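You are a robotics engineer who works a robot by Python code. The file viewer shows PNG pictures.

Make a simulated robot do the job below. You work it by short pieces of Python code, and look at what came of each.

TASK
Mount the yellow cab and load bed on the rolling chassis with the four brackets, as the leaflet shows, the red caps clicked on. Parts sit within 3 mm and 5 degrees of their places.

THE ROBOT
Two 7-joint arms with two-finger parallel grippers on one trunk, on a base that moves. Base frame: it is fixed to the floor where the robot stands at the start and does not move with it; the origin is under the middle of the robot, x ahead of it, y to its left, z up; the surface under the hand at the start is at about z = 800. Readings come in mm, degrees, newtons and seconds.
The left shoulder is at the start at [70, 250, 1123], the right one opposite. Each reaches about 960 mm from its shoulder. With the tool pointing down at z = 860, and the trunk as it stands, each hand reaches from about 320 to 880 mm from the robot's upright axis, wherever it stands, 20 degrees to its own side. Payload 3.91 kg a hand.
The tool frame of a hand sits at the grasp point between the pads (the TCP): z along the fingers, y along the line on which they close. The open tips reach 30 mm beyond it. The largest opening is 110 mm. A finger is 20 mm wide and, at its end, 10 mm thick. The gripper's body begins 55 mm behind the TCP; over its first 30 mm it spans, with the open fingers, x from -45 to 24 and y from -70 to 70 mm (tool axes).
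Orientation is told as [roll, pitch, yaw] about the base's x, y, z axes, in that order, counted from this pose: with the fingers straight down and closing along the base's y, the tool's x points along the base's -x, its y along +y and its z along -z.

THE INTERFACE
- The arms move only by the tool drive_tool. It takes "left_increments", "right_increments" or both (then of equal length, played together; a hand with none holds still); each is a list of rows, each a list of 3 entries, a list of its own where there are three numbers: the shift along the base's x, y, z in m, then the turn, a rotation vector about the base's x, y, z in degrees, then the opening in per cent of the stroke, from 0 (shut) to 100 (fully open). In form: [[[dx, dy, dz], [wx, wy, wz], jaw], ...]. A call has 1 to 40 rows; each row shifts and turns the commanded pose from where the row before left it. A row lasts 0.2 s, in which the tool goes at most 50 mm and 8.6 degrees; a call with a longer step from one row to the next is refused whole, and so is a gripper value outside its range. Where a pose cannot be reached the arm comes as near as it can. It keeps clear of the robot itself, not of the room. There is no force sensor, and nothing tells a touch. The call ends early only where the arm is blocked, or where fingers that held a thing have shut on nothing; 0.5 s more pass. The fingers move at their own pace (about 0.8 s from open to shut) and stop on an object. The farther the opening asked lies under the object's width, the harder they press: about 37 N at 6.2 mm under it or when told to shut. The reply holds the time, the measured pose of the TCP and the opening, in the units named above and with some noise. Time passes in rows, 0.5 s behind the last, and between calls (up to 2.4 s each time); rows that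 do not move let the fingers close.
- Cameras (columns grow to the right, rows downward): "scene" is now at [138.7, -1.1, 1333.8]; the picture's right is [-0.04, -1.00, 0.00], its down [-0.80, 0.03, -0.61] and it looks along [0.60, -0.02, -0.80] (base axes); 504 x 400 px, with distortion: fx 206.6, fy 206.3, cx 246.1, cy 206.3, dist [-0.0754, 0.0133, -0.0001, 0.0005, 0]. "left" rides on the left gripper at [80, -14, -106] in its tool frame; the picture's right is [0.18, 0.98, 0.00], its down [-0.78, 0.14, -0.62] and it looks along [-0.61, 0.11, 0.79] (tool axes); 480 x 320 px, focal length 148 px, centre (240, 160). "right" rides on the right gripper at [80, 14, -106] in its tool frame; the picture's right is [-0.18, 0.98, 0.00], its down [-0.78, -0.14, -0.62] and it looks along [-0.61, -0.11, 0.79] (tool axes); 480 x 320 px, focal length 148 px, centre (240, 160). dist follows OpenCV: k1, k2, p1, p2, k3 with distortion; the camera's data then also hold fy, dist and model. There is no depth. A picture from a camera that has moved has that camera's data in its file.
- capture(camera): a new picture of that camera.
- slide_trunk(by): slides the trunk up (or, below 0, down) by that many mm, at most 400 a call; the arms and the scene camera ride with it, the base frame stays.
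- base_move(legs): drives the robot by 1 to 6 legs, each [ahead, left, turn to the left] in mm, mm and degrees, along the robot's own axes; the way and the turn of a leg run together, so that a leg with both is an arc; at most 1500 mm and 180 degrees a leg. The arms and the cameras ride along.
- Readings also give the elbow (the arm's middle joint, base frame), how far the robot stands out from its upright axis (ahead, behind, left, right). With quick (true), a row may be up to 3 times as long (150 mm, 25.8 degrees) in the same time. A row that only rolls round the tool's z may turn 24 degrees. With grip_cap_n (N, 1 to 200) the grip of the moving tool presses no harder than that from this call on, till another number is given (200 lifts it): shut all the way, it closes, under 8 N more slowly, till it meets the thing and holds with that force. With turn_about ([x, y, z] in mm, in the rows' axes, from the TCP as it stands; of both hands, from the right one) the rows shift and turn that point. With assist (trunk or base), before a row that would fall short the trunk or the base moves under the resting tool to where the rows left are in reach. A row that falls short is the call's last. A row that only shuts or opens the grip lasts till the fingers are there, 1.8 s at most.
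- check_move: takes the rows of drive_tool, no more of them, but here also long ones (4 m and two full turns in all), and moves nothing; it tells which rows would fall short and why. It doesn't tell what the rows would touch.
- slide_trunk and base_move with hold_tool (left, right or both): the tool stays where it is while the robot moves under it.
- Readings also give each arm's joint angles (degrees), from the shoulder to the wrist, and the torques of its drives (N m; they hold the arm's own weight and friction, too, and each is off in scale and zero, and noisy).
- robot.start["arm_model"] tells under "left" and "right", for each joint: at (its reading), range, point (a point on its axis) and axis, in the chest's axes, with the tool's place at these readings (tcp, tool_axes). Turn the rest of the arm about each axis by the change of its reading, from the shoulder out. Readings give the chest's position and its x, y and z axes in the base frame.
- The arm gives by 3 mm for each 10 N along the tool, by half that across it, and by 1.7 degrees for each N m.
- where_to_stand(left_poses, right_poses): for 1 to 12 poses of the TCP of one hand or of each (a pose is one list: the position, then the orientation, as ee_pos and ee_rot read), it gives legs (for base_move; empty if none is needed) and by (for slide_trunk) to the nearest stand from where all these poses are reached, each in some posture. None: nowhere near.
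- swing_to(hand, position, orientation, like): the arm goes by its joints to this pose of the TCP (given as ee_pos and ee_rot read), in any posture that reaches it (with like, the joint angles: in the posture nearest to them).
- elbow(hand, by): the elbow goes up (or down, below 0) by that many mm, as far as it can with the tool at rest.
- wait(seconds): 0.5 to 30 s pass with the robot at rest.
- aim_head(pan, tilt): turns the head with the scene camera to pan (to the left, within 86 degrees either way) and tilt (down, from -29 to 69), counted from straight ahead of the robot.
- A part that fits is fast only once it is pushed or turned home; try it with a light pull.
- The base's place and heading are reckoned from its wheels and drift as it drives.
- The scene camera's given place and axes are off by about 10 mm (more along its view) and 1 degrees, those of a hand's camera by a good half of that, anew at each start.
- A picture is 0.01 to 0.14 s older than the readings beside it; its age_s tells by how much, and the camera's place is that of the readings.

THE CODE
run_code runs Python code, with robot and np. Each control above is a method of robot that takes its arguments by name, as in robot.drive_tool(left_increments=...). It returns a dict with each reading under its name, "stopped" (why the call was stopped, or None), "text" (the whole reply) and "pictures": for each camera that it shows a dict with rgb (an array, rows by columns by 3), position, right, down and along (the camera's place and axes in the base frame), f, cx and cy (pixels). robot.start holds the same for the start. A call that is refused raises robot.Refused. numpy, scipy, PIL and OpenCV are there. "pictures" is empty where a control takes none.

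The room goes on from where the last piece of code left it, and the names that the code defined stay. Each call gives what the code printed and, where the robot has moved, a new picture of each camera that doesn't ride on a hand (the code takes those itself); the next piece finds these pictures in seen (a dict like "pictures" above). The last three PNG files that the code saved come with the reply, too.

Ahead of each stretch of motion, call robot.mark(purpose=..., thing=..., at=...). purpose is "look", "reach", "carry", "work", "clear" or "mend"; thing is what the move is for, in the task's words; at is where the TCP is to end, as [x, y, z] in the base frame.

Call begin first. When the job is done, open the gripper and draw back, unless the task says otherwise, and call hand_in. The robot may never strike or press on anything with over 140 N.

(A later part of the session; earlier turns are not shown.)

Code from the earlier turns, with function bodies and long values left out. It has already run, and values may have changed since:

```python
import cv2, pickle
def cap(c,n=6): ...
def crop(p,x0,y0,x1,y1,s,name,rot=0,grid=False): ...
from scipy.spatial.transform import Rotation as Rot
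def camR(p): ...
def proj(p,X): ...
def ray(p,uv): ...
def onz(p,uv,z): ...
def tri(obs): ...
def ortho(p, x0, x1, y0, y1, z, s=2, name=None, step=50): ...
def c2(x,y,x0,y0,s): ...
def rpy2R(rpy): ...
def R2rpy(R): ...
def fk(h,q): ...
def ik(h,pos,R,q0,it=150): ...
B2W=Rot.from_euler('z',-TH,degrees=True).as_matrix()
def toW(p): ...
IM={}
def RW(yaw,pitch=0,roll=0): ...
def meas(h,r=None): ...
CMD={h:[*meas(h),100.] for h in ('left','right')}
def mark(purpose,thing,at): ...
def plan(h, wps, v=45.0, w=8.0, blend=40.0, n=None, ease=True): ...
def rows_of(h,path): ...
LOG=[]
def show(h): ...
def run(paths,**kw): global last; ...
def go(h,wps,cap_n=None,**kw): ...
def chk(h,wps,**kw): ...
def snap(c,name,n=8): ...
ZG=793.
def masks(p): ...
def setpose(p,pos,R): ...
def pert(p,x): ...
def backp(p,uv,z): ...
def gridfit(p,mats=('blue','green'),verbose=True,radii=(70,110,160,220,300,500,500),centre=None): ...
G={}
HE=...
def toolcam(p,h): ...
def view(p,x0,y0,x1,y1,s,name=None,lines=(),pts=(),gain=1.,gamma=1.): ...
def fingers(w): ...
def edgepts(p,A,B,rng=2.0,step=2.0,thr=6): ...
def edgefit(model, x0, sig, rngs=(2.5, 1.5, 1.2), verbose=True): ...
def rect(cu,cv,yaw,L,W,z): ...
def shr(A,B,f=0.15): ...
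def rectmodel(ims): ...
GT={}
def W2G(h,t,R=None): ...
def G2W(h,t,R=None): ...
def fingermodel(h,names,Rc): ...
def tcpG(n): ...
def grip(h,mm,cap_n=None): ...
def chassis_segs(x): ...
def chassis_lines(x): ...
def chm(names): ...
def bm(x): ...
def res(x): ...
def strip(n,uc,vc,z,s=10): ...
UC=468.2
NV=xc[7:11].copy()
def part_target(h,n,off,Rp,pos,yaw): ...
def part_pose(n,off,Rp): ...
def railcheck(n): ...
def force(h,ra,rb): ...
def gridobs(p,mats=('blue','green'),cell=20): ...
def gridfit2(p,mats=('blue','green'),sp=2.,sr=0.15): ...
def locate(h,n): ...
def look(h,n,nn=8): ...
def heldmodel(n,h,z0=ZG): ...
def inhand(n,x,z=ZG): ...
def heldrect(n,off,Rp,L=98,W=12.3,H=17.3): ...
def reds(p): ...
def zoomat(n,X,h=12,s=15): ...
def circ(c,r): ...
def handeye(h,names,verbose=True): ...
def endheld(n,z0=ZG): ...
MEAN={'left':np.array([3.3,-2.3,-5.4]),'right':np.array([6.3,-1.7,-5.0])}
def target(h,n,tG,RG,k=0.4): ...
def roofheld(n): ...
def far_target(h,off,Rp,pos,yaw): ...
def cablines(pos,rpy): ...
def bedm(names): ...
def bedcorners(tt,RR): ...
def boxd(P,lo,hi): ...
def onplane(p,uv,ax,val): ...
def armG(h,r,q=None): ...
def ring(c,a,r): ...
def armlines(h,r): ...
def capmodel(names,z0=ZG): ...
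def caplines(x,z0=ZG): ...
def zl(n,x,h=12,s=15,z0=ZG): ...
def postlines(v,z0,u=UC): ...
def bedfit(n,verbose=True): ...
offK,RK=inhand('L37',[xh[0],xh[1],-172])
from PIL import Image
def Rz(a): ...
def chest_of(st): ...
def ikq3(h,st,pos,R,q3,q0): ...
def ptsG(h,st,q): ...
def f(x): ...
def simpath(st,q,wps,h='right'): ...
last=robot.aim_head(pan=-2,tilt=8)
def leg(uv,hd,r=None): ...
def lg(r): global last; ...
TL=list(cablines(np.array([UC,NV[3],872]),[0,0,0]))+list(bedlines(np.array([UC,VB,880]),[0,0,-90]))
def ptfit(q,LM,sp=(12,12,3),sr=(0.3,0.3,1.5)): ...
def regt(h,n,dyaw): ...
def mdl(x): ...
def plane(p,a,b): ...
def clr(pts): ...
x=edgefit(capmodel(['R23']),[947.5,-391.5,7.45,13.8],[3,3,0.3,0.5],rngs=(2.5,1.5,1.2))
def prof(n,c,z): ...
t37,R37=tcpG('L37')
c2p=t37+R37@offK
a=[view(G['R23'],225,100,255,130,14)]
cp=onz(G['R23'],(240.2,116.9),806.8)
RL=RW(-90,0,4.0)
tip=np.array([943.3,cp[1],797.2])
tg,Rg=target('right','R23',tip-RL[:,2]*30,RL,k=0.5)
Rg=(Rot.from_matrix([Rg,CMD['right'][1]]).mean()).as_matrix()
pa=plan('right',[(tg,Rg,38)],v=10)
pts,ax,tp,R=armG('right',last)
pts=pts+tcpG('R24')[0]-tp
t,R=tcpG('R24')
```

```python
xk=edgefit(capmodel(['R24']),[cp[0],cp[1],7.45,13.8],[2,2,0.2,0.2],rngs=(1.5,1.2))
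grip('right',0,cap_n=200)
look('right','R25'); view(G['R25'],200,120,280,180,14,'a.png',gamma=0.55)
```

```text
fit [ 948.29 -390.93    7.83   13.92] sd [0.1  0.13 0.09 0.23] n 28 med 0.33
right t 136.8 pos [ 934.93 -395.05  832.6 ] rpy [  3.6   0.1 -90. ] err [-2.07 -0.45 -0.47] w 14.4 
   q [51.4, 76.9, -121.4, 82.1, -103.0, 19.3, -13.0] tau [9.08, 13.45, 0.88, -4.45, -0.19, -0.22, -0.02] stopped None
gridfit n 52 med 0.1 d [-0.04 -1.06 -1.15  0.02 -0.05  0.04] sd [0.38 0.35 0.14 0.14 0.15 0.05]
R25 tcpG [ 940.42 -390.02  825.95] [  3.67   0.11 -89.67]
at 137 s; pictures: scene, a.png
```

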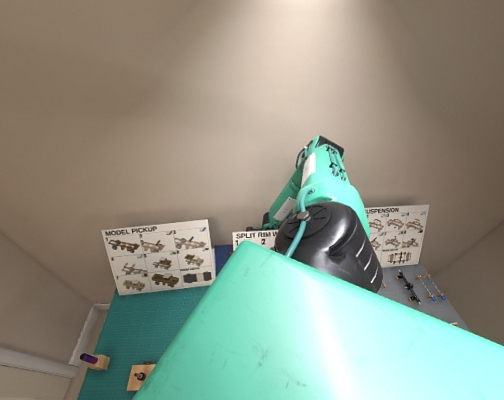

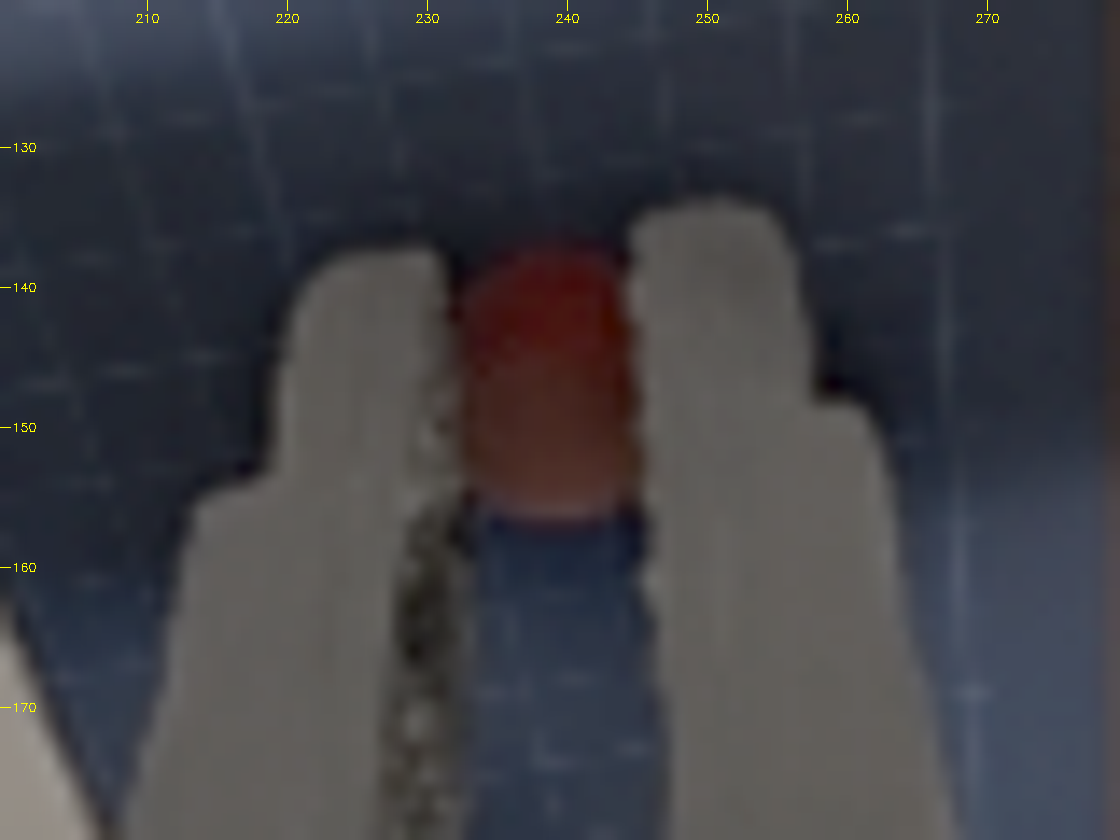

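```python
c=CMD['right'][0].copy(); Rv=RW(-90.3)
mark('carry','third red cap to the hood post',[463,-504,915])
go('right',[(c+[-2,0,120],None,None),(c+[-6,0,250],None,None),(c+[-15,-2,315],Rv,None),(np.array([815,-420,1160.]),Rv,None)],v=26,blend=35)
print('elbow',B2W@np.array(last['right_elbow']))
look('right','R26'); view(G['R26'],0,0,480,320,3,'a.png',gamma=0.7,lines=[[(851,-229,1055),(851,-650,1055)]]+TL)
```

```text
right t 141.1 pos [ 813.57 -419.9  1158.5 ] rpy [  0.    0.1 -90.3] err [-1.43  0.1  -1.5 ] w 14.4 
   q [66.5, 124.9, -96.7, 133.3, -98.5, 61.9, -22.6] tau [-2.29, 6.57, 5.05, -1.26, 0.02, -0.06, 0.04] stopped None
elbow [ 666.32 -711.28 1526.2 ]
gridfit n 62 med 0.2 d [ 1.6  -2.04  1.3  -0.03  0.14 -0.06] sd [1.05 0.93 0.39 0.11 0.12 0.02]
R26 tcpG [ 820.18 -416.46 1154.37] [ -0.12   0.06 -90.08]
at 141 s; pictures: scene, a.png
```

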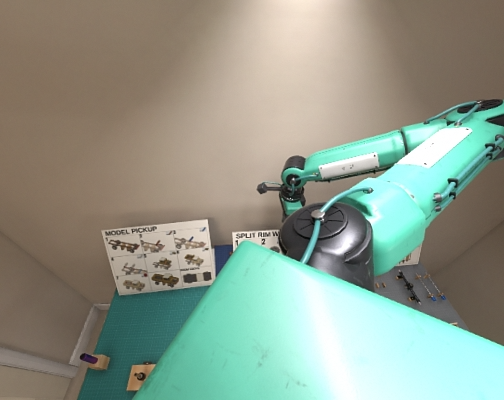

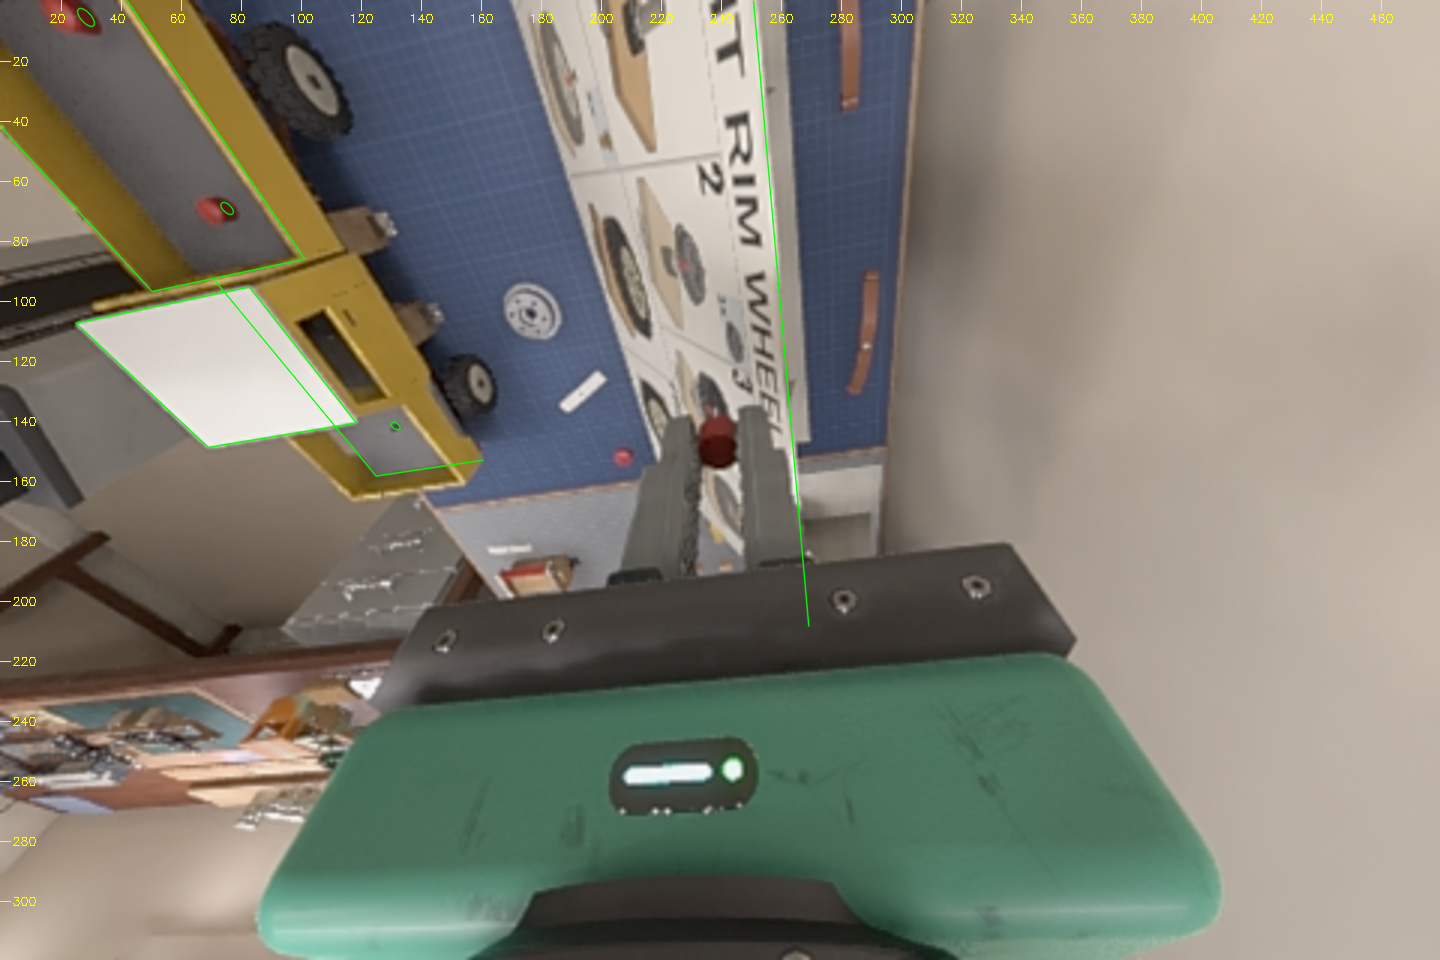

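```python
L=leg((70,-275),0); print(L)
lg(robot.base_move(legs=[L],hold_tool='right'))
print(last['text'][-400:] if last['stopped'] else '')
lg(robot.aim_head(pan=-10,tilt=62))
```

```text
[-143.7, 96.9, -57.7]
t 149.7 stopped None axis [  68.5  -270.42    0.  ] -0.1999999999999993 chest [  75.43 -271.58 1441.4 ]
   left [ 446.8   -74.87 1334.2 ] [ -0.3  -0.2 -80.7] elbow [ 386.06  290.85 1497.6 ] [103.4, 54.6, -87.6, 137.9, 105.2, -92.8, 3.6]
   right [ 811.65 -417.41 1159.8 ] [  0.   -0.1 -90. ] elbow [ 511.87 -647.77 1375.2 ] [79.7, 20.5, -84.9, 61.9, -99.3, 86.6, -49.0]

t 151.3 stopped None axis [  68.5  -270.42    0.  ] -0.1999999999999993 chest [  75.5 -271.7 1441.4]
   left [ 446.85  -75.08 1334.2 ] [ -0.3  -0.2 -80.7] elbow [ 386.06  290.85 1497.6 ] [103.4, 54.6, -87.6, 138.0, 105.2, -92.8, 3.6]
   right [ 811.7  -417.63 1159.8 ] [  0.    0.  -90.1] elbow [ 511.87 -647.77 1375.2 ] [79.7, 20.6, -84.9, 62.0, -99.3, 86.6, -49.0]
at 151 s; pictures: scene
```

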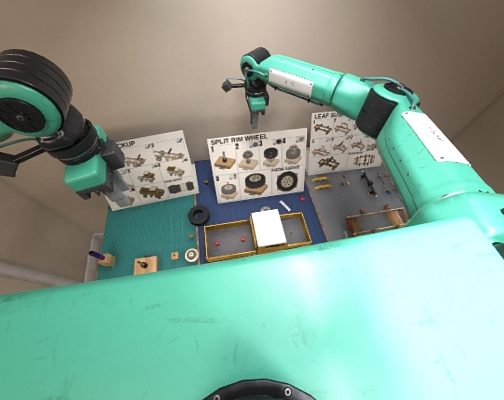

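```python
for h in('left','right'):
    ms=[meas(h,r) for r in LOG[-2:]]
    CMD[h][0]=np.mean([m[0] for m in ms],0); CMD[h][1]=ms[-1][1]
snap('right','R27'); p=IM['R27']; t,R=W2G('right',*p['tcp']); c,Rc=HE['right']; q=setpose(p,t+R@c,Rc@R.T); q['cx'],q['cy']=239.5,159.5; G['R27']=q
# track landmarks from R26
X=np.array([(402.9,-355,973.1),(533.5,-355,973.1),(533.5,-454,973.1),(402.9,-454,973.1),(468.2,-311.8,892)]+[onz(G['R26'],ab,800) for ab in [(177,103),(194,130),(207.5,151.5),(282.5,34),(290,91),(284,129)]])
g=lambda p:cv2.cvtColor(p['rgb'].astype(np.uint8),cv2.COLOR_RGB2GRAY)
U0=proj(G['R26'],X).astype(np.float32); U1,st_,er=cv2.calcOpticalFlowPyrLK(g(G['R26']),g(q),U0[:,None],None,winSize=(11,11),maxLevel=2)
q1=ptfit(q,list(zip(X,U1[:,0]))); G['R27']=gridfit2(q1); print(tcpG('R27')[0],R2rpy(tcpG('R27')[1]),'meas',CMD['right'][0],R2rpy(CMD['right'][1]))
# cap in the hand
def caphand(n):
    t,R=tcpG(n); p=G[n]; c,_=HE['right']
    def m(x):
        az=np.arctan2(c[1]-x[1],c[0]-x[0]); out=[]
        def seg(a,z):
            e=np.array([np.cos(a),np.sin(a),0]); tt=np.array([-e[1],e[0],0]); cc=np.array([x[0],x[1],z])+e*x[2]; return (p,t+R@(cc-1.4*tt),t+R@(cc+1.4*tt))
        return [seg(az+np.pi+d,x[3]-14) for d in np.radians([-50,-25,0,25,50])]+[seg(az+d,x[3]) for d in np.radians([-45,-22,0,22,40])]
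    return m
zb=(tcpG('R25')[0][2]-ZG-0.3)/np.cos(np.radians(3.67)); print(zb)
for n in('R25','R26','R27'): xh=edgefit(caphand(n),[-0.9,0,7.6,zb],[1.5,1,0.3,0.05],rngs=(1.5,1.2))
view(G['R27'],0,0,480,320,3,'a.png',gamma=0.7,lines=TL)
view(G['R27'],215,125,265,165,20,'b.png',gamma=0.7,lines=[[a,b] for _,a,b in caphand('R27')(xh)])
```

```text
ptfit [2.39 0.4  1.35 0.14 0.12 0.4 ] res [[-39.5, 45.7], [-0.0, 0.5], [-0.2, -0.3], [0.3, -0.2], [15.5, -19.9], [-0.1, 0.0], [-0.3, 0.3], [-0.1, -0.2], [0.1, 0.4], [-0.1, -0.1], [50.1, -59.7]]
gridfit n 59 med 0.2 d [ 0.47 -1.09 -1.23  0.02  0.08 -0.11] sd [0.88 0.88 0.34 0.11 0.1  0.02]
[ 819.99 -412.58 1154.22] [ -0.17   0.15 -89.53] meas [ 811.68 -417.52 1159.8 ] [  0.    0.  -90.1]
32.71714780494347
fit [-0.83 -0.39  7.92 32.72] sd [0.11 0.18 0.09 0.05] n 21 med 0.29
fit [-0.44 -0.48  7.31 32.72] sd [0.12 0.15 0.09 0.05] n 23 med 0.42
fit [-0.43 -0.5   7.24 32.72] sd [0.11 0.15 0.08 0.05] n 23 med 0.31
at 151 s; pictures: a.png, b.png
```

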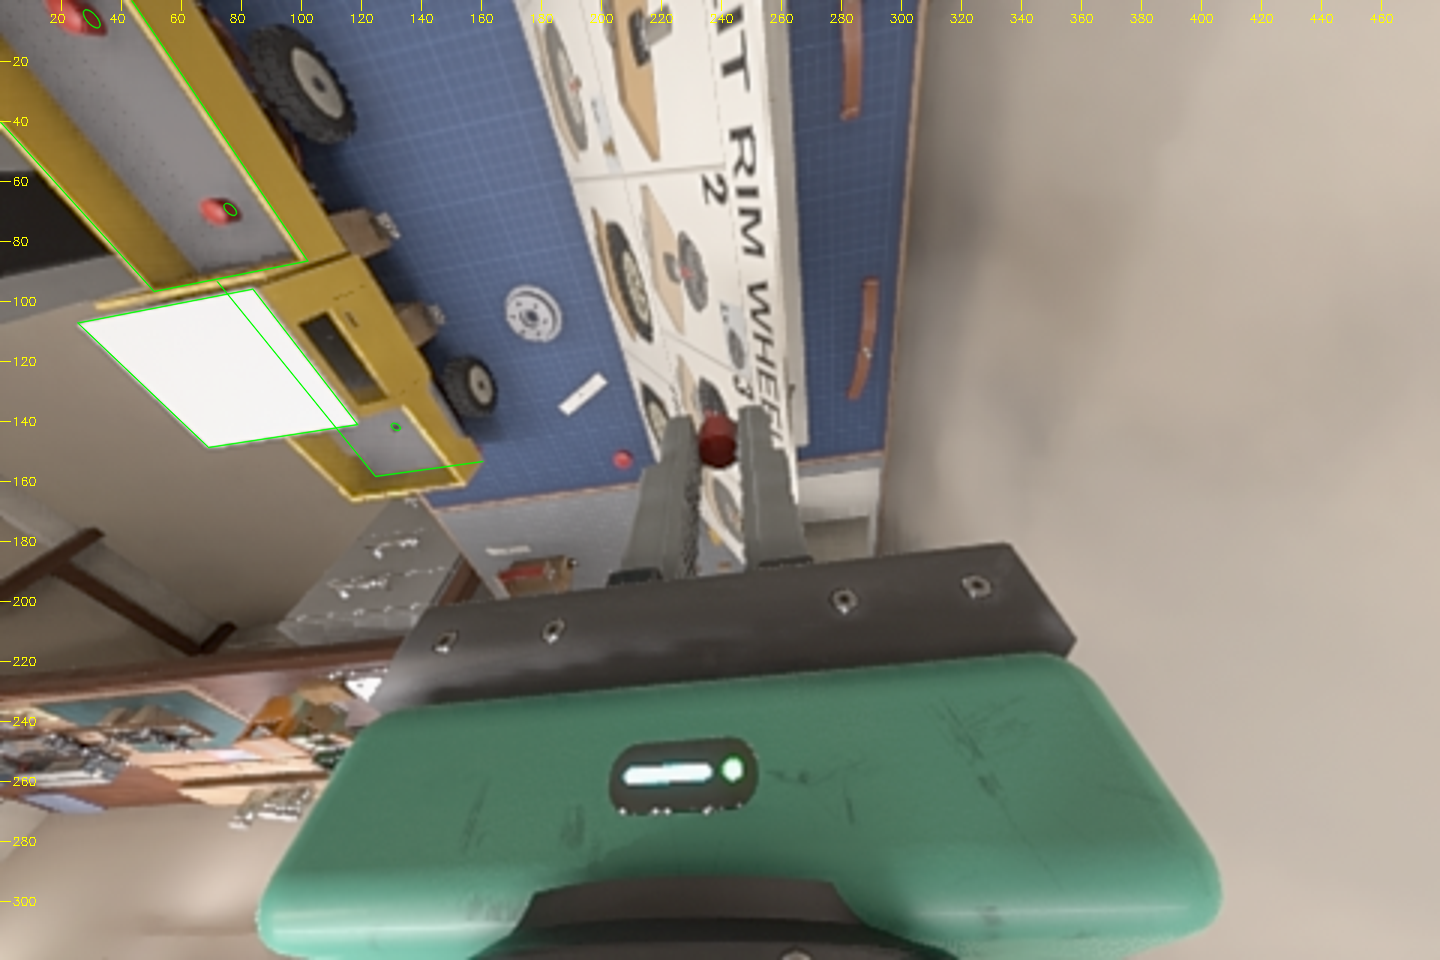

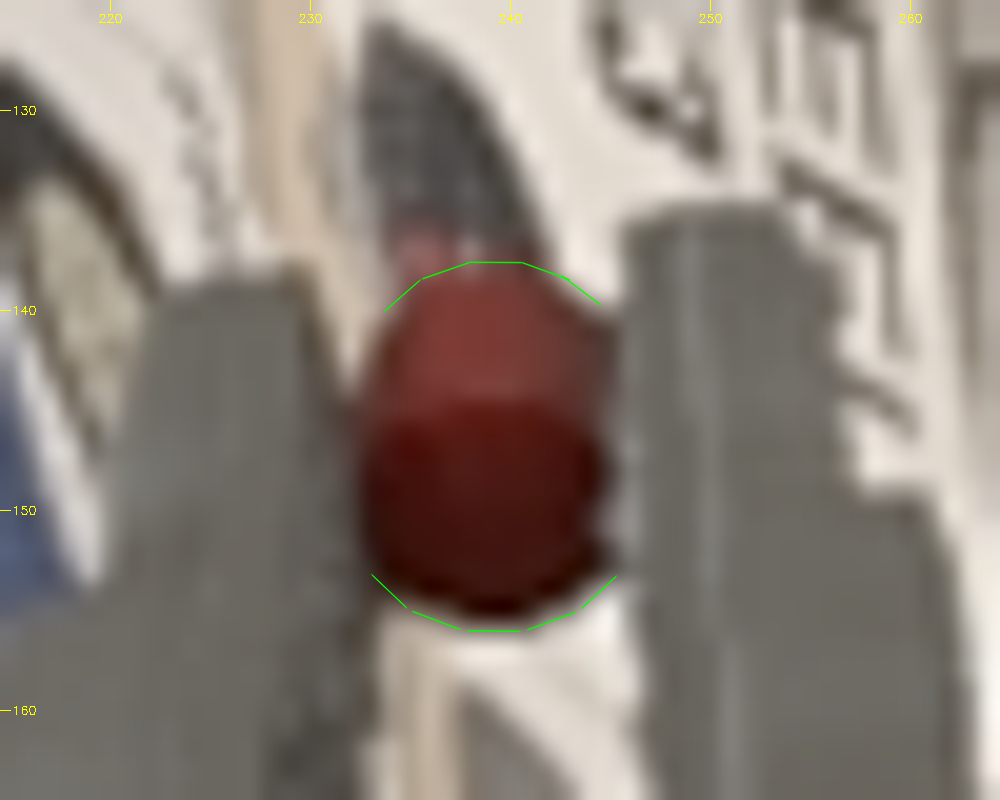

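```python
regt('right','R27',0.5); offK=np.array([-0.6,-0.4,32.7]); RK=np.eye(3)
P_=np.array([461,-508,950.]); MEAN['right']=W2G('right',P_)-P_+[0,0,-1]; print(MEAN['right'])
tg,Rg=far_target('right',offK,RK,[UC,NV[3],912],-90); Rg=GT['right'][1].T@Rg
mark('carry','third red cap to the hood post',tg+[0,0,-33.5])
go('right',[(tg+[45,6,105],Rg,None),(tg+[0,0,62],Rg,None),(tg,Rg,None)],v=32,blend=40)
look('right','R28'); print(part_pose('R28',offK,RK))
view(G['R28'],0,0,480,320,3,'a.png',gamma=0.8,lines=TL)
view(G['R28'],215,105,265,160,18,'b.png',gamma=0.7,lines=postlines(NV[3],875))
```

```text
[ 9.09  2.24 -6.68]
right t 155.1 pos [ 460.29 -509.61  951.8 ] rpy [ -0.1   0.2 -90.1] err [ 0.78 -2.17  0.42] w 14.4 
   q [53.2, 52.9, -98.0, 117.0, -129.1, 69.0, -17.0] tau [15.16, 4.65, 4.41, 1.72, -0.2, -0.07, 0.11] stopped None
gridfit n 32 med 0.1 d [-0.71  0.81  0.45 -0.06  0.04  0.08] sd [0.66 0.72 0.51 0.11 0.13 0.08]
R28 tcpG [ 468.72 -506.69  946.67] [ -0.13   0.14 -89.57]
(array([ 468.25, -507.21,  913.97]), array([ -0.13,   0.14, -89.57]))
at 155 s; pictures: scene, a.png, b.png
```

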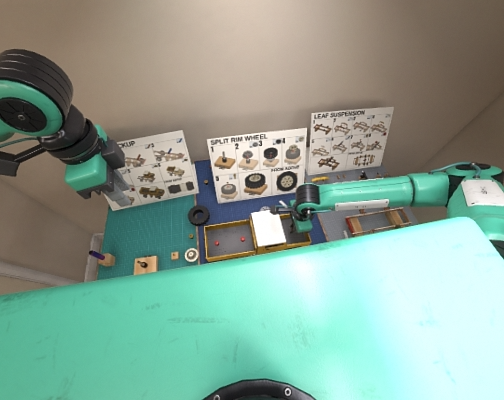

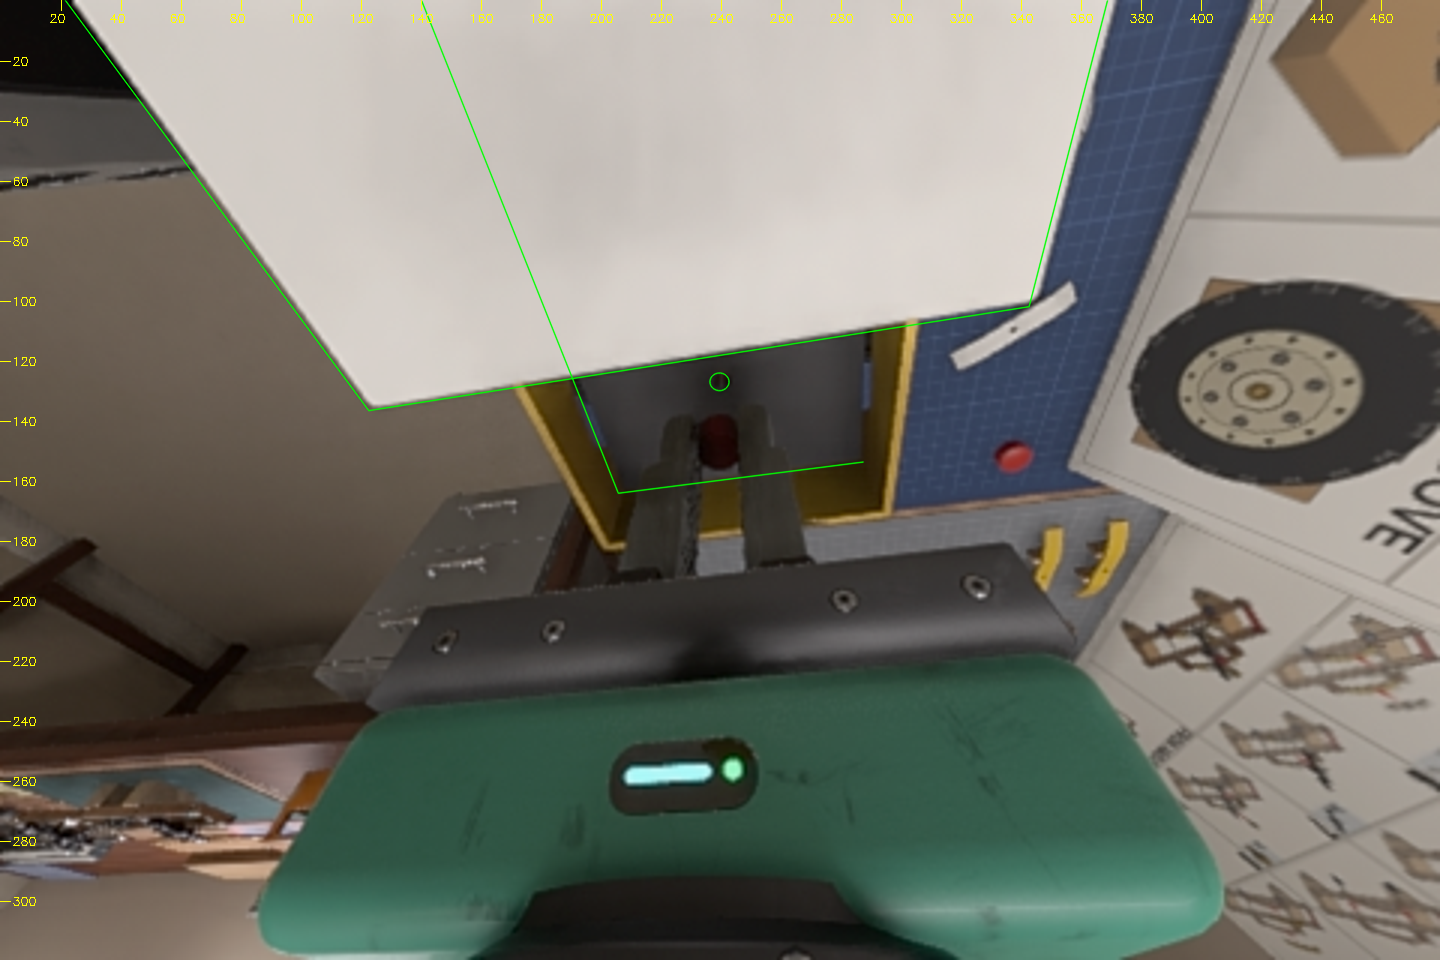

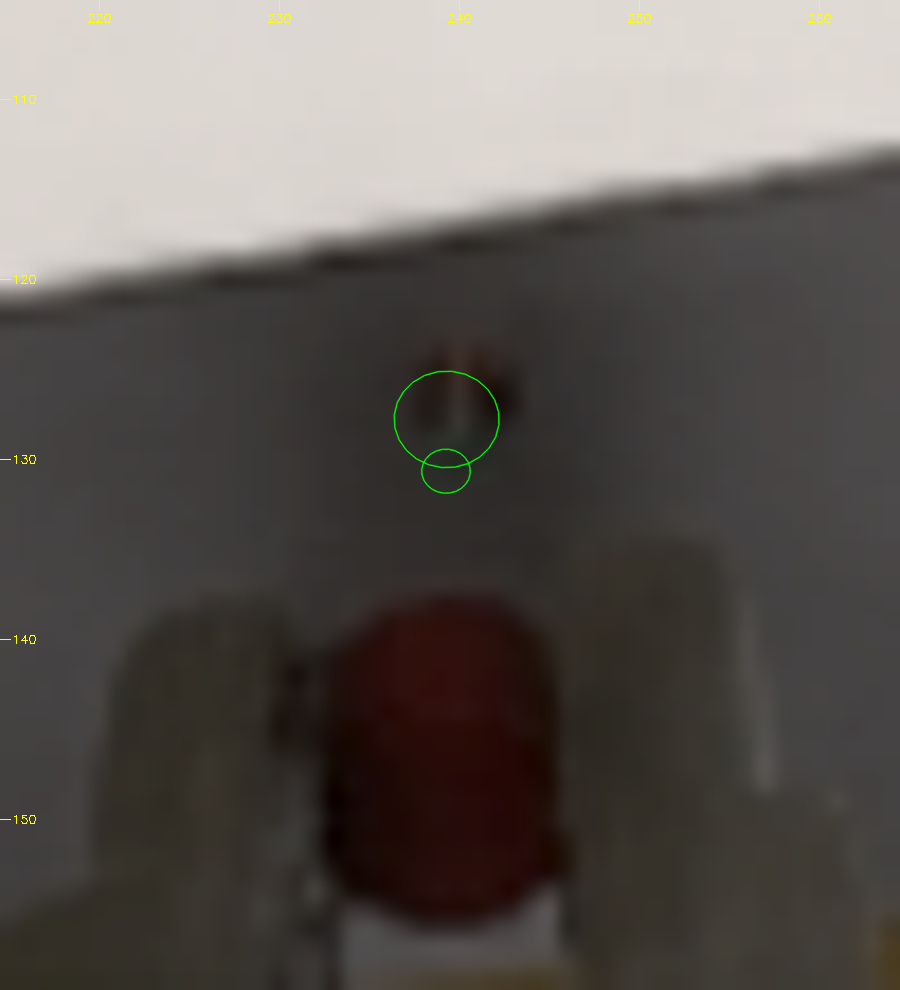

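```python
p=G['R28']; p['rgb']=snap('right','Rtmp',24)['rgb']
def roofm(n):
    def m(x):
        p=G[n]; c=np.array([x[0],x[1],x[2]]); R=Rz(x[3]); f=lambda a,b:c+R@np.array([a,b,0])
        return [(p,f(-62,0),f(62,0)),(p,f(-65.3,3),f(-65.3,45)),(p,f(65.3,3),f(65.3,25))]
    return m
xr=edgefit(roofm('R28'),[UC+1.2,-453.5,973.1,0],[2,2,2,1],rngs=(3,1.5,1.2))
def holem(n):
    def m(x):
        out=[]
        for a in np.radians([-25,0,25,50,130,155,180,205]):
            e=np.array([np.cos(a),np.sin(a),0]); t=np.array([-e[1],e[0],0]); c=np.array([x[0],x[1],875])+e*x[2]; out.append((G[n],c-0.9*t,c+0.9*t))
        return out
    return m
xo=edgefit(holem('R28'),[UC+1.2,NV[3]+.5,3.8],[2,2,0.15],rngs=(1.2,1.0))
view(p,228,117,252,137,40,'a.png',gain=3.2,lines=postlines(xo[1],872,xo[0]))
view(p,228,117,252,137,40,'b.png',gain=3.2)
print(onz(p,(240.0,126.5),876))
```

```text
fit [ 469.29 -453.3   973.05    0.17] sd [0.05 0.07 0.05 0.09] n 188 med 0.08
fit [ 469.37 -506.13    3.81] sd [0.12 0.23 0.09] n 18 med 0.42
[ 469.23 -505.04  876.  ]
at 155 s; pictures: a.png, b.png
```

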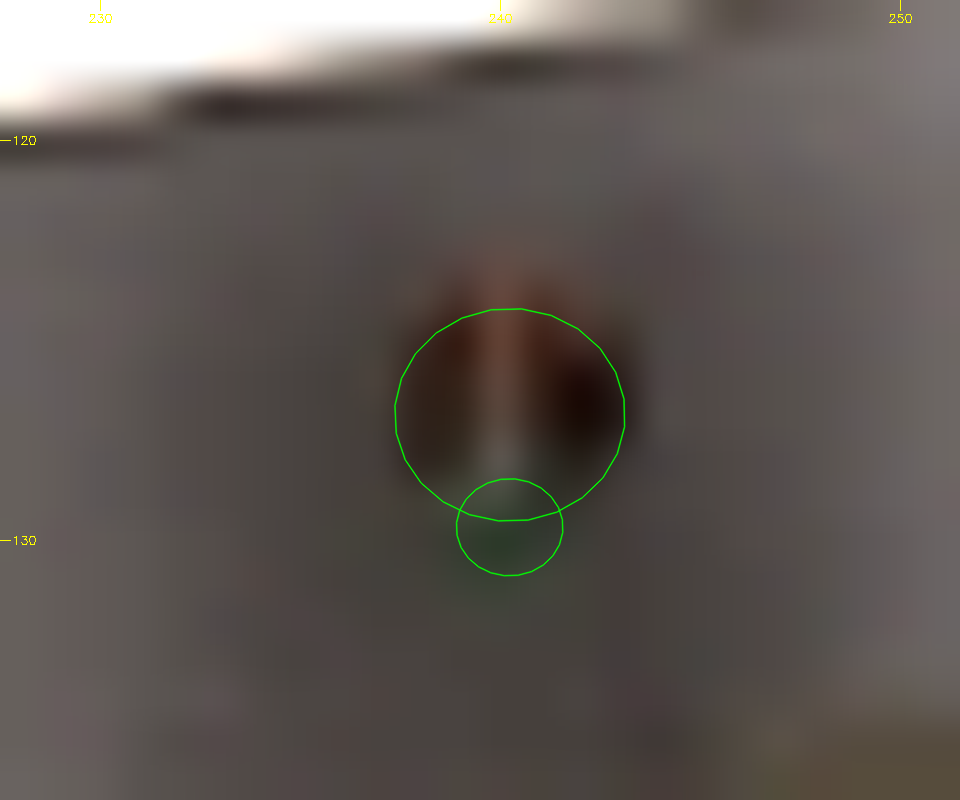

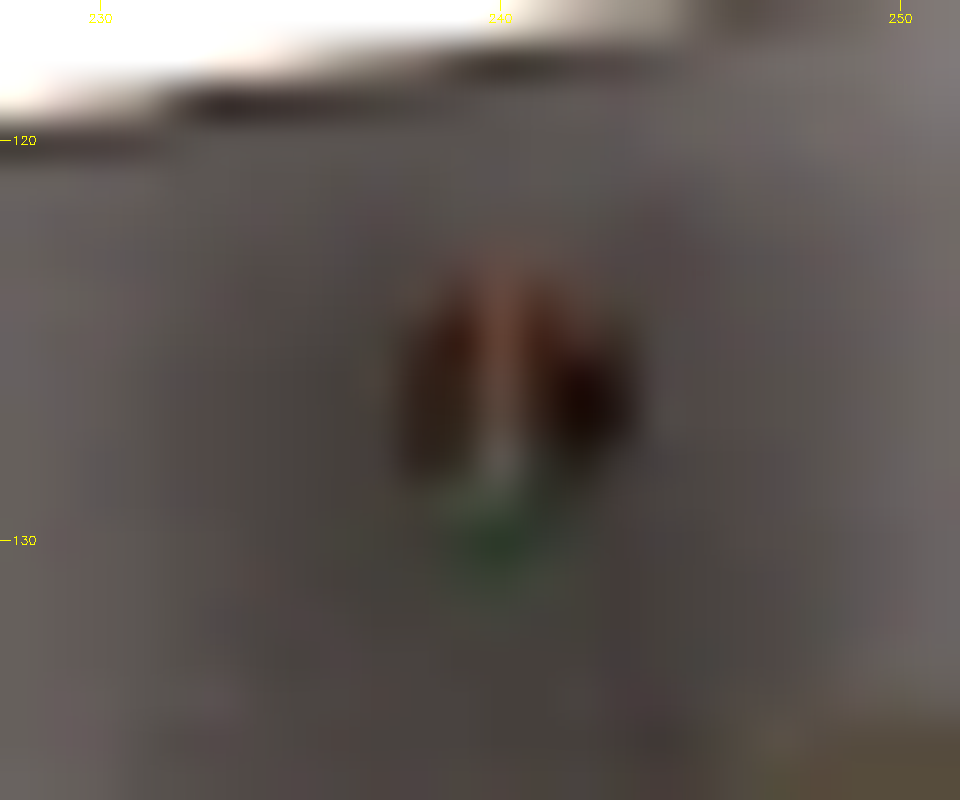

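```python
POST=np.array([469.0,-505.6]); XR=xr.copy(); regt('right','R28',0.5)
MEAN['right']=0.6*(tcpG('R28')[0]-CMD['right'][0])+0.4*MEAN['right']
tg,Rg=part_target('right','R28',offK,RK,[POST[0],POST[1],884.8],-89.6)
go('right',[(tg,Rg,None)],v=9)
def roofloc(n):
    # refine the camera's place on the roof edges, keeping its attitude near the grid fit
    p0=G[n]; R=Rz(XR[3]); f=lambda a,b:XR[:3]+R@np.array([a,b,0])
    def m(x):
        p=pert(p0,x); return [(p,f(-62,0),f(62,0)),(p,f(-65.3,3),f(-65.3,25)),(p,f(65.3,3),f(65.3,25))]
    x=edgefit(m,np.zeros(6),[2,2,2,.05,.05,.1],rngs=(5,2,1.2)); G[n]=pert(p0,x)
look('right','R29'); print(part_pose('R29',offK,RK)); roofloc('R29'); print(part_pose('R29',offK,RK))
view(G['R29'],0,0,480,320,3,'a.png',gamma=0.8,lines=TL)
```

```text
right t 156.6 pos [ 459.97 -507.35  922.9 ] rpy [  0.    0.  -90.4] err [-0.24 -1.36  0.37] w 14.4 
   q [51.9, 51.1, -99.8, 113.5, -131.0, 66.2, -16.3] tau [16.77, 4.67, 4.44, 3.26, -0.02, 0.04, -0.03] stopped None
gridfit n 6 med 0.1 d [-0.13 -0.29  0.35  0.   -0.02 -0.  ] sd [1.   1.09 1.24 0.13 0.14 0.13]
R29 tcpG [ 468.28 -504.72  918.11] [  0.04  -0.01 -89.95]
(array([ 467.9 , -505.32,  885.41]), array([  0.04,  -0.01, -89.95]))
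fit [ 0.52 -0.89 -0.61  0.01 -0.   -0.01] sd [0.12 0.08 0.04 0.05 0.05 0.07] n 222 med 0.07
(array([ 468.41, -506.19,  884.79]), array([  0.04,  -0.  , -89.96]))
at 157 s; pictures: scene, a.png
```

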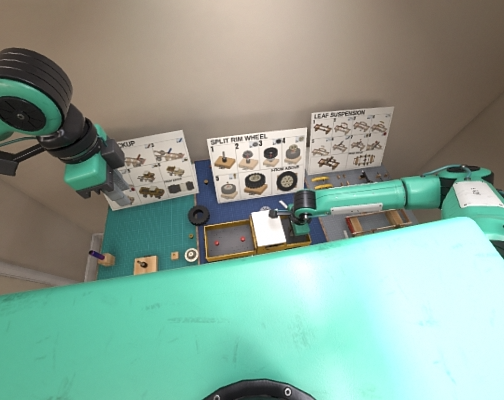

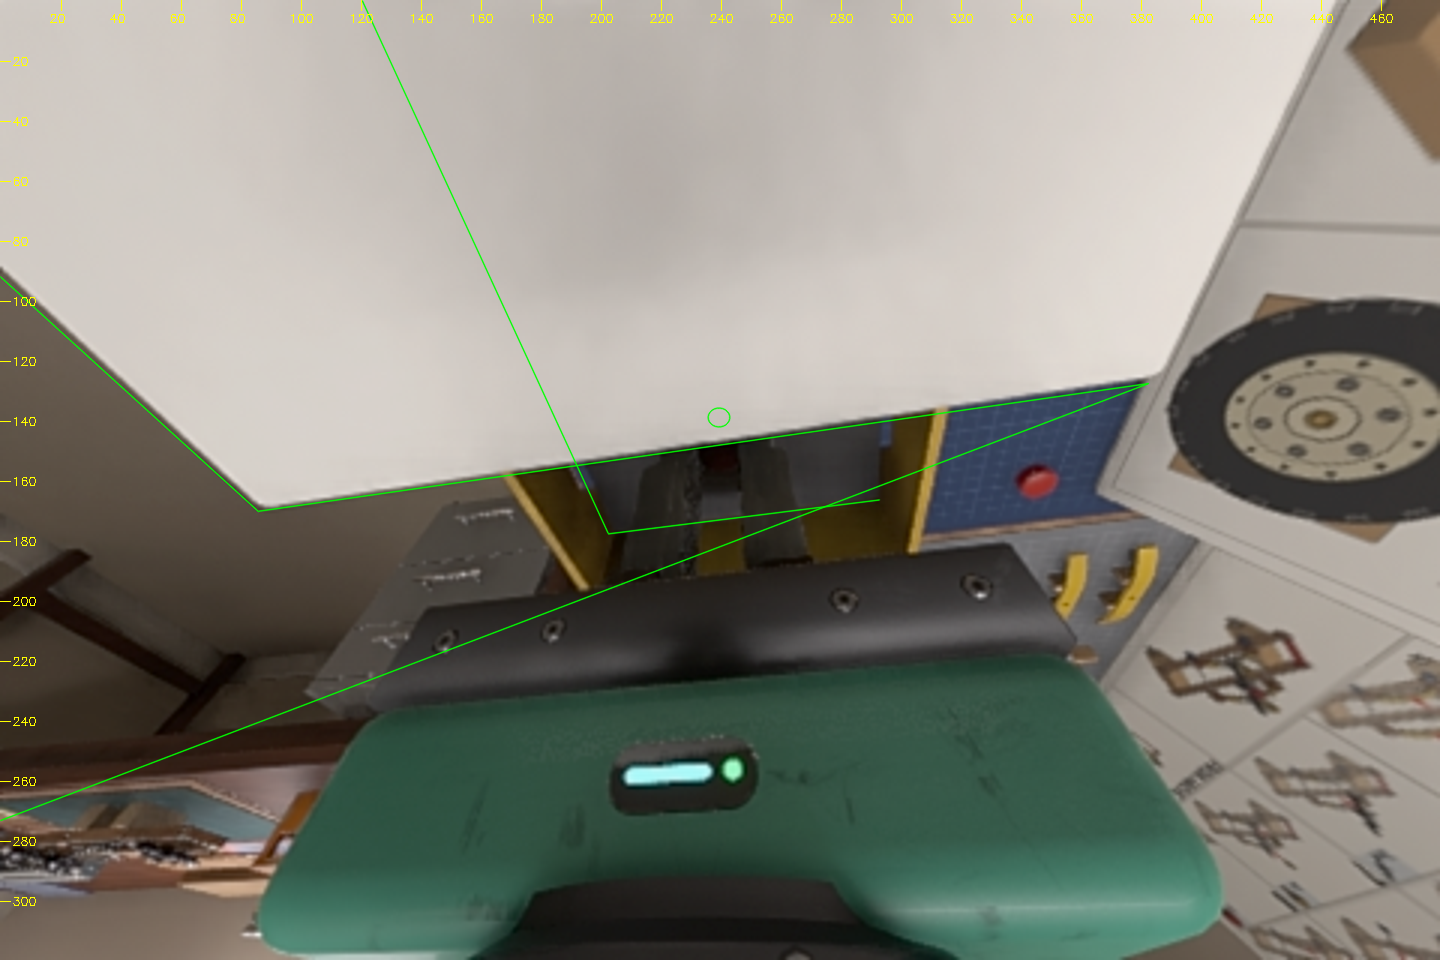

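```python
c=CMD['right'][0].copy(); r0=dict(last)
mark('work','press the red cap home on the hood post',c+[0.5,0.5,-15.8])
go('right',[(c+[0.5,0.5,-1.5],None,None),(c+[0.5,0.5,-15.8],None,None)],v=3.0,blend=3)
look('right','R30'); roofloc('R30'); print(part_pose('R30',offK,RK), force('right',r0,last))
view(G['R30'],100,100,400,260,4,'a.png',gamma=0.7)
snap('scene','S8'); view(IM['S8'],190,180,350,270,8,'b.png',gamma=0.8)
```

```text
right t 158.1 pos [ 459.65 -506.64  913.3 ] rpy [  0.2  -0.1 -90.4] err [-1.06 -1.15  6.57] w 14.4 
   q [51.1, 50.3, -99.8, 112.0, -131.7, 65.5, -16.4] tau [10.76, 3.75, 0.47, 0.16, 0.09, -0.5, 0.02] stopped None
gridfit n 2 med 0.0 d [ 0.26 -0.31  0.49 -0.02 -0.01  0.  ] sd [1.15 1.48 1.48 0.14 0.14 0.14]
R30 tcpG [ 468.35 -504.07  908.68] [  0.23  -0.13 -89.94]
fit [ 0.75 -0.66 -0.62  0.02  0.   -0.02] sd [0.13 0.08 0.04 0.05 0.05 0.07] n 254 med 0.06
(array([ 468.81, -505.36,  875.33]), array([  0.23,  -0.11, -89.96])) [  0.07   2.18 -17.98]
at 158 s; pictures: scene, a.png, b.png
```

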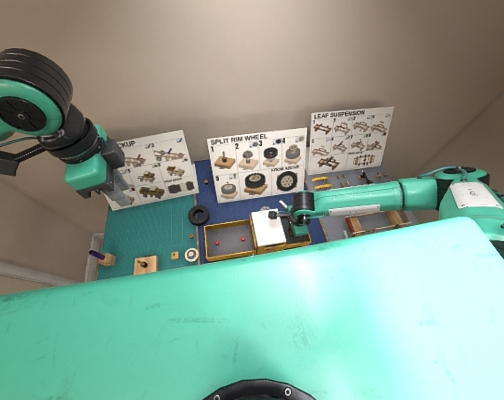

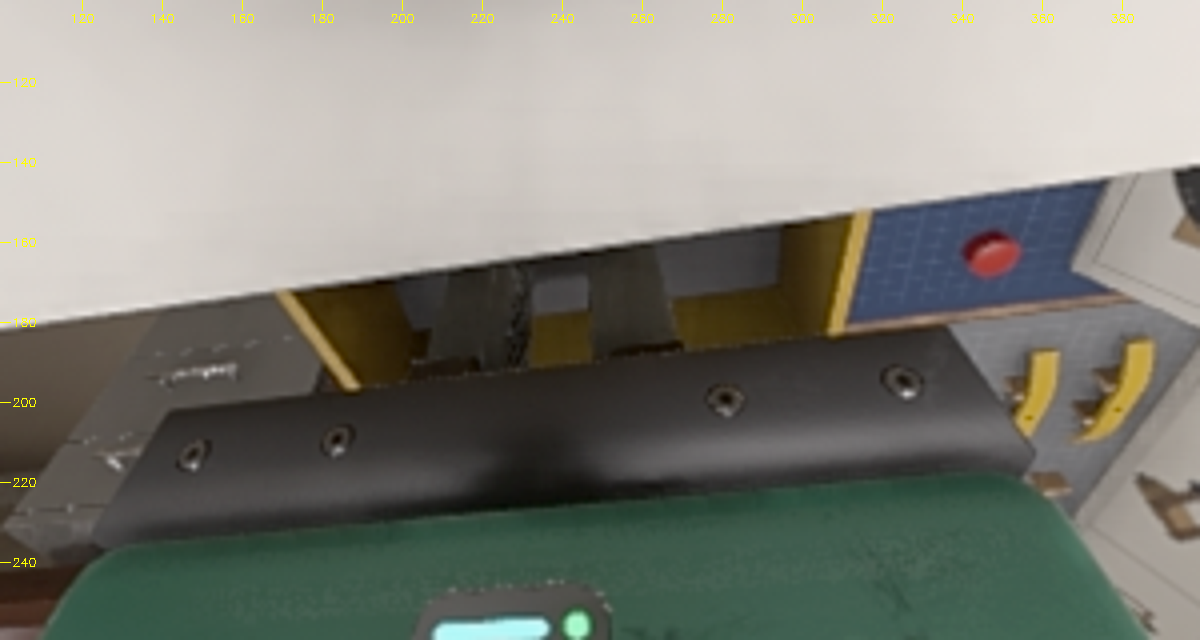

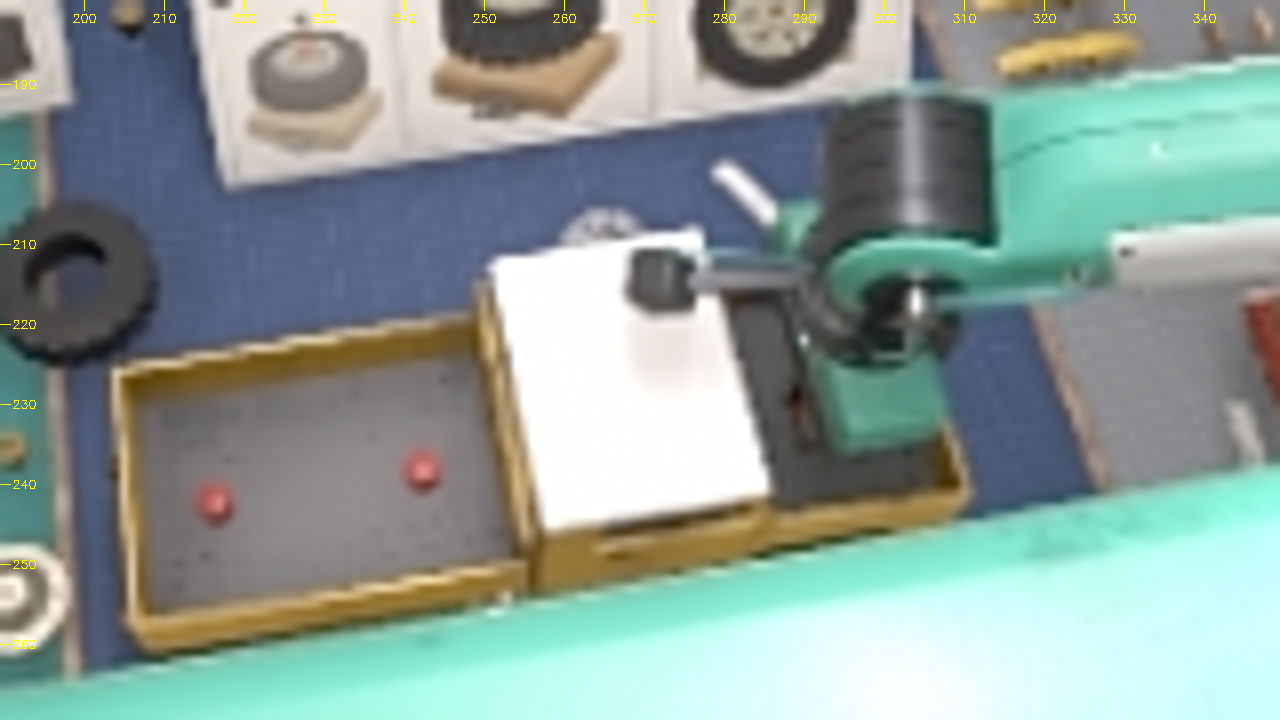

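```python
c1=CMD['right'][0].copy()
mark('work','light pull on the red cap on the hood post',c1+[0,0,8.4])
go('right',[(c1+[0,0,8.4],None,None)],v=4.5)
look('right','R31'); roofloc('R31'); print(part_pose('R31',offK,RK), force('right',r0,last))
a=G['R30']['rgb'].astype(float); b=G['R31']['rgb'].astype(float)
d=np.clip(128+3*(b-a),0,255).astype(np.uint8)
Image.fromarray(d).resize((1440,960)).save('a.png')
```

```text
right t 159.1 pos [ 462.13 -506.28  914.6 ] rpy [  0.2   0.  -90.4] err [ 1.42 -0.79 -0.53] w 14.4 
   q [51.2, 50.3, -99.8, 112.3, -131.5, 65.8, -16.3] tau [16.3, 4.9, 5.47, 3.26, -0.07, -0.42, 0.0] stopped None
gridfit n 2 med 0.0 d [-1.77 -0.48 -0.37 -0.    0.03 -0.04] sd [1.3  1.54 1.53 0.14 0.15 0.15]
R31 tcpG [ 468.65 -503.82  909.11] [  0.18  -0.01 -89.98]
fit [ 0.67 -0.89 -0.77  0.03  0.02  0.05] sd [0.14 0.08 0.04 0.06 0.05 0.07] n 251 med 0.14
(array([ 469.06, -505.27,  875.6 ]), array([  0.17,   0.02, -89.93])) [ 0.42  0.21 -0.02]
at 159 s; pictures: scene, a.png
```

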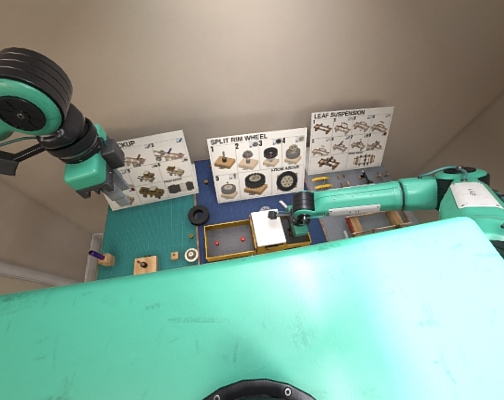

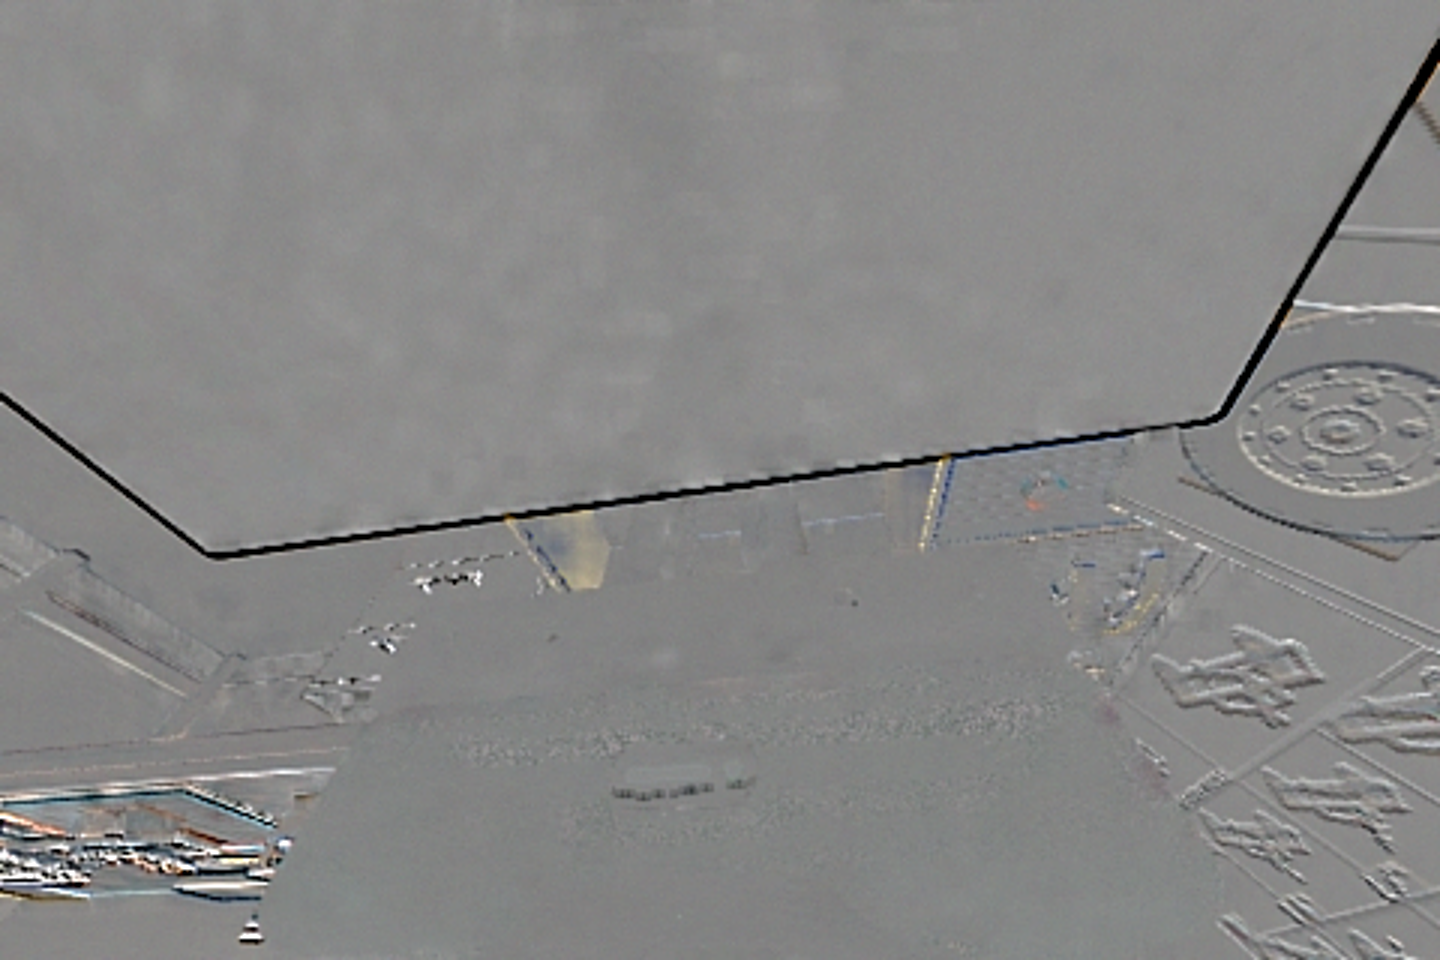

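```python
c2_=CMD['right'][0].copy()
mark('work','light pull on the red cap on the hood post',c2_+[0,0,2.2])
go('right',[(c2_+[0,0,2.2],None,None)],v=4.5)
look('right','R32'); roofloc('R32'); print(part_pose('R32',offK,RK), force('right',r0,last))
a=G['R31']['rgb'].astype(float); b=G['R32']['rgb'].astype(float)
d=np.clip(128+3*(b-a),0,255).astype(np.uint8)
Image.fromarray(d).resize((1440,960)).save('a.png')
```

```text
right t 160.3 pos [ 460.31 -506.09  916.6 ] rpy [  0.2   0.1 -90.4] err [-0.4  -0.61 -0.73] w 14.4 
   q [51.4, 50.7, -99.6, 112.8, -131.3, 65.9, -16.4] tau [15.89, 5.84, 4.73, 3.03, -0.1, -0.11, -0.14] stopped None
gridfit n 8 med 0.05 d [-0.03 -1.52  0.39 -0.06  0.03  0.  ] sd [1.04 1.26 1.34 0.15 0.14 0.13]
R32 tcpG [ 468.63 -504.81  911.96] [  0.19   0.03 -89.95]
fit [ 0.57 -4.18 -1.03  1.22  0.02  0.06] sd [0.14 0.27 0.08 0.27 0.05 0.07] n 254 med 0.13
(array([ 468.96, -506.58,  876.43]), array([  0.17,   1.25, -89.88])) [-0.59 -1.46  0.1 ]
at 160 s; pictures: scene, a.png
```

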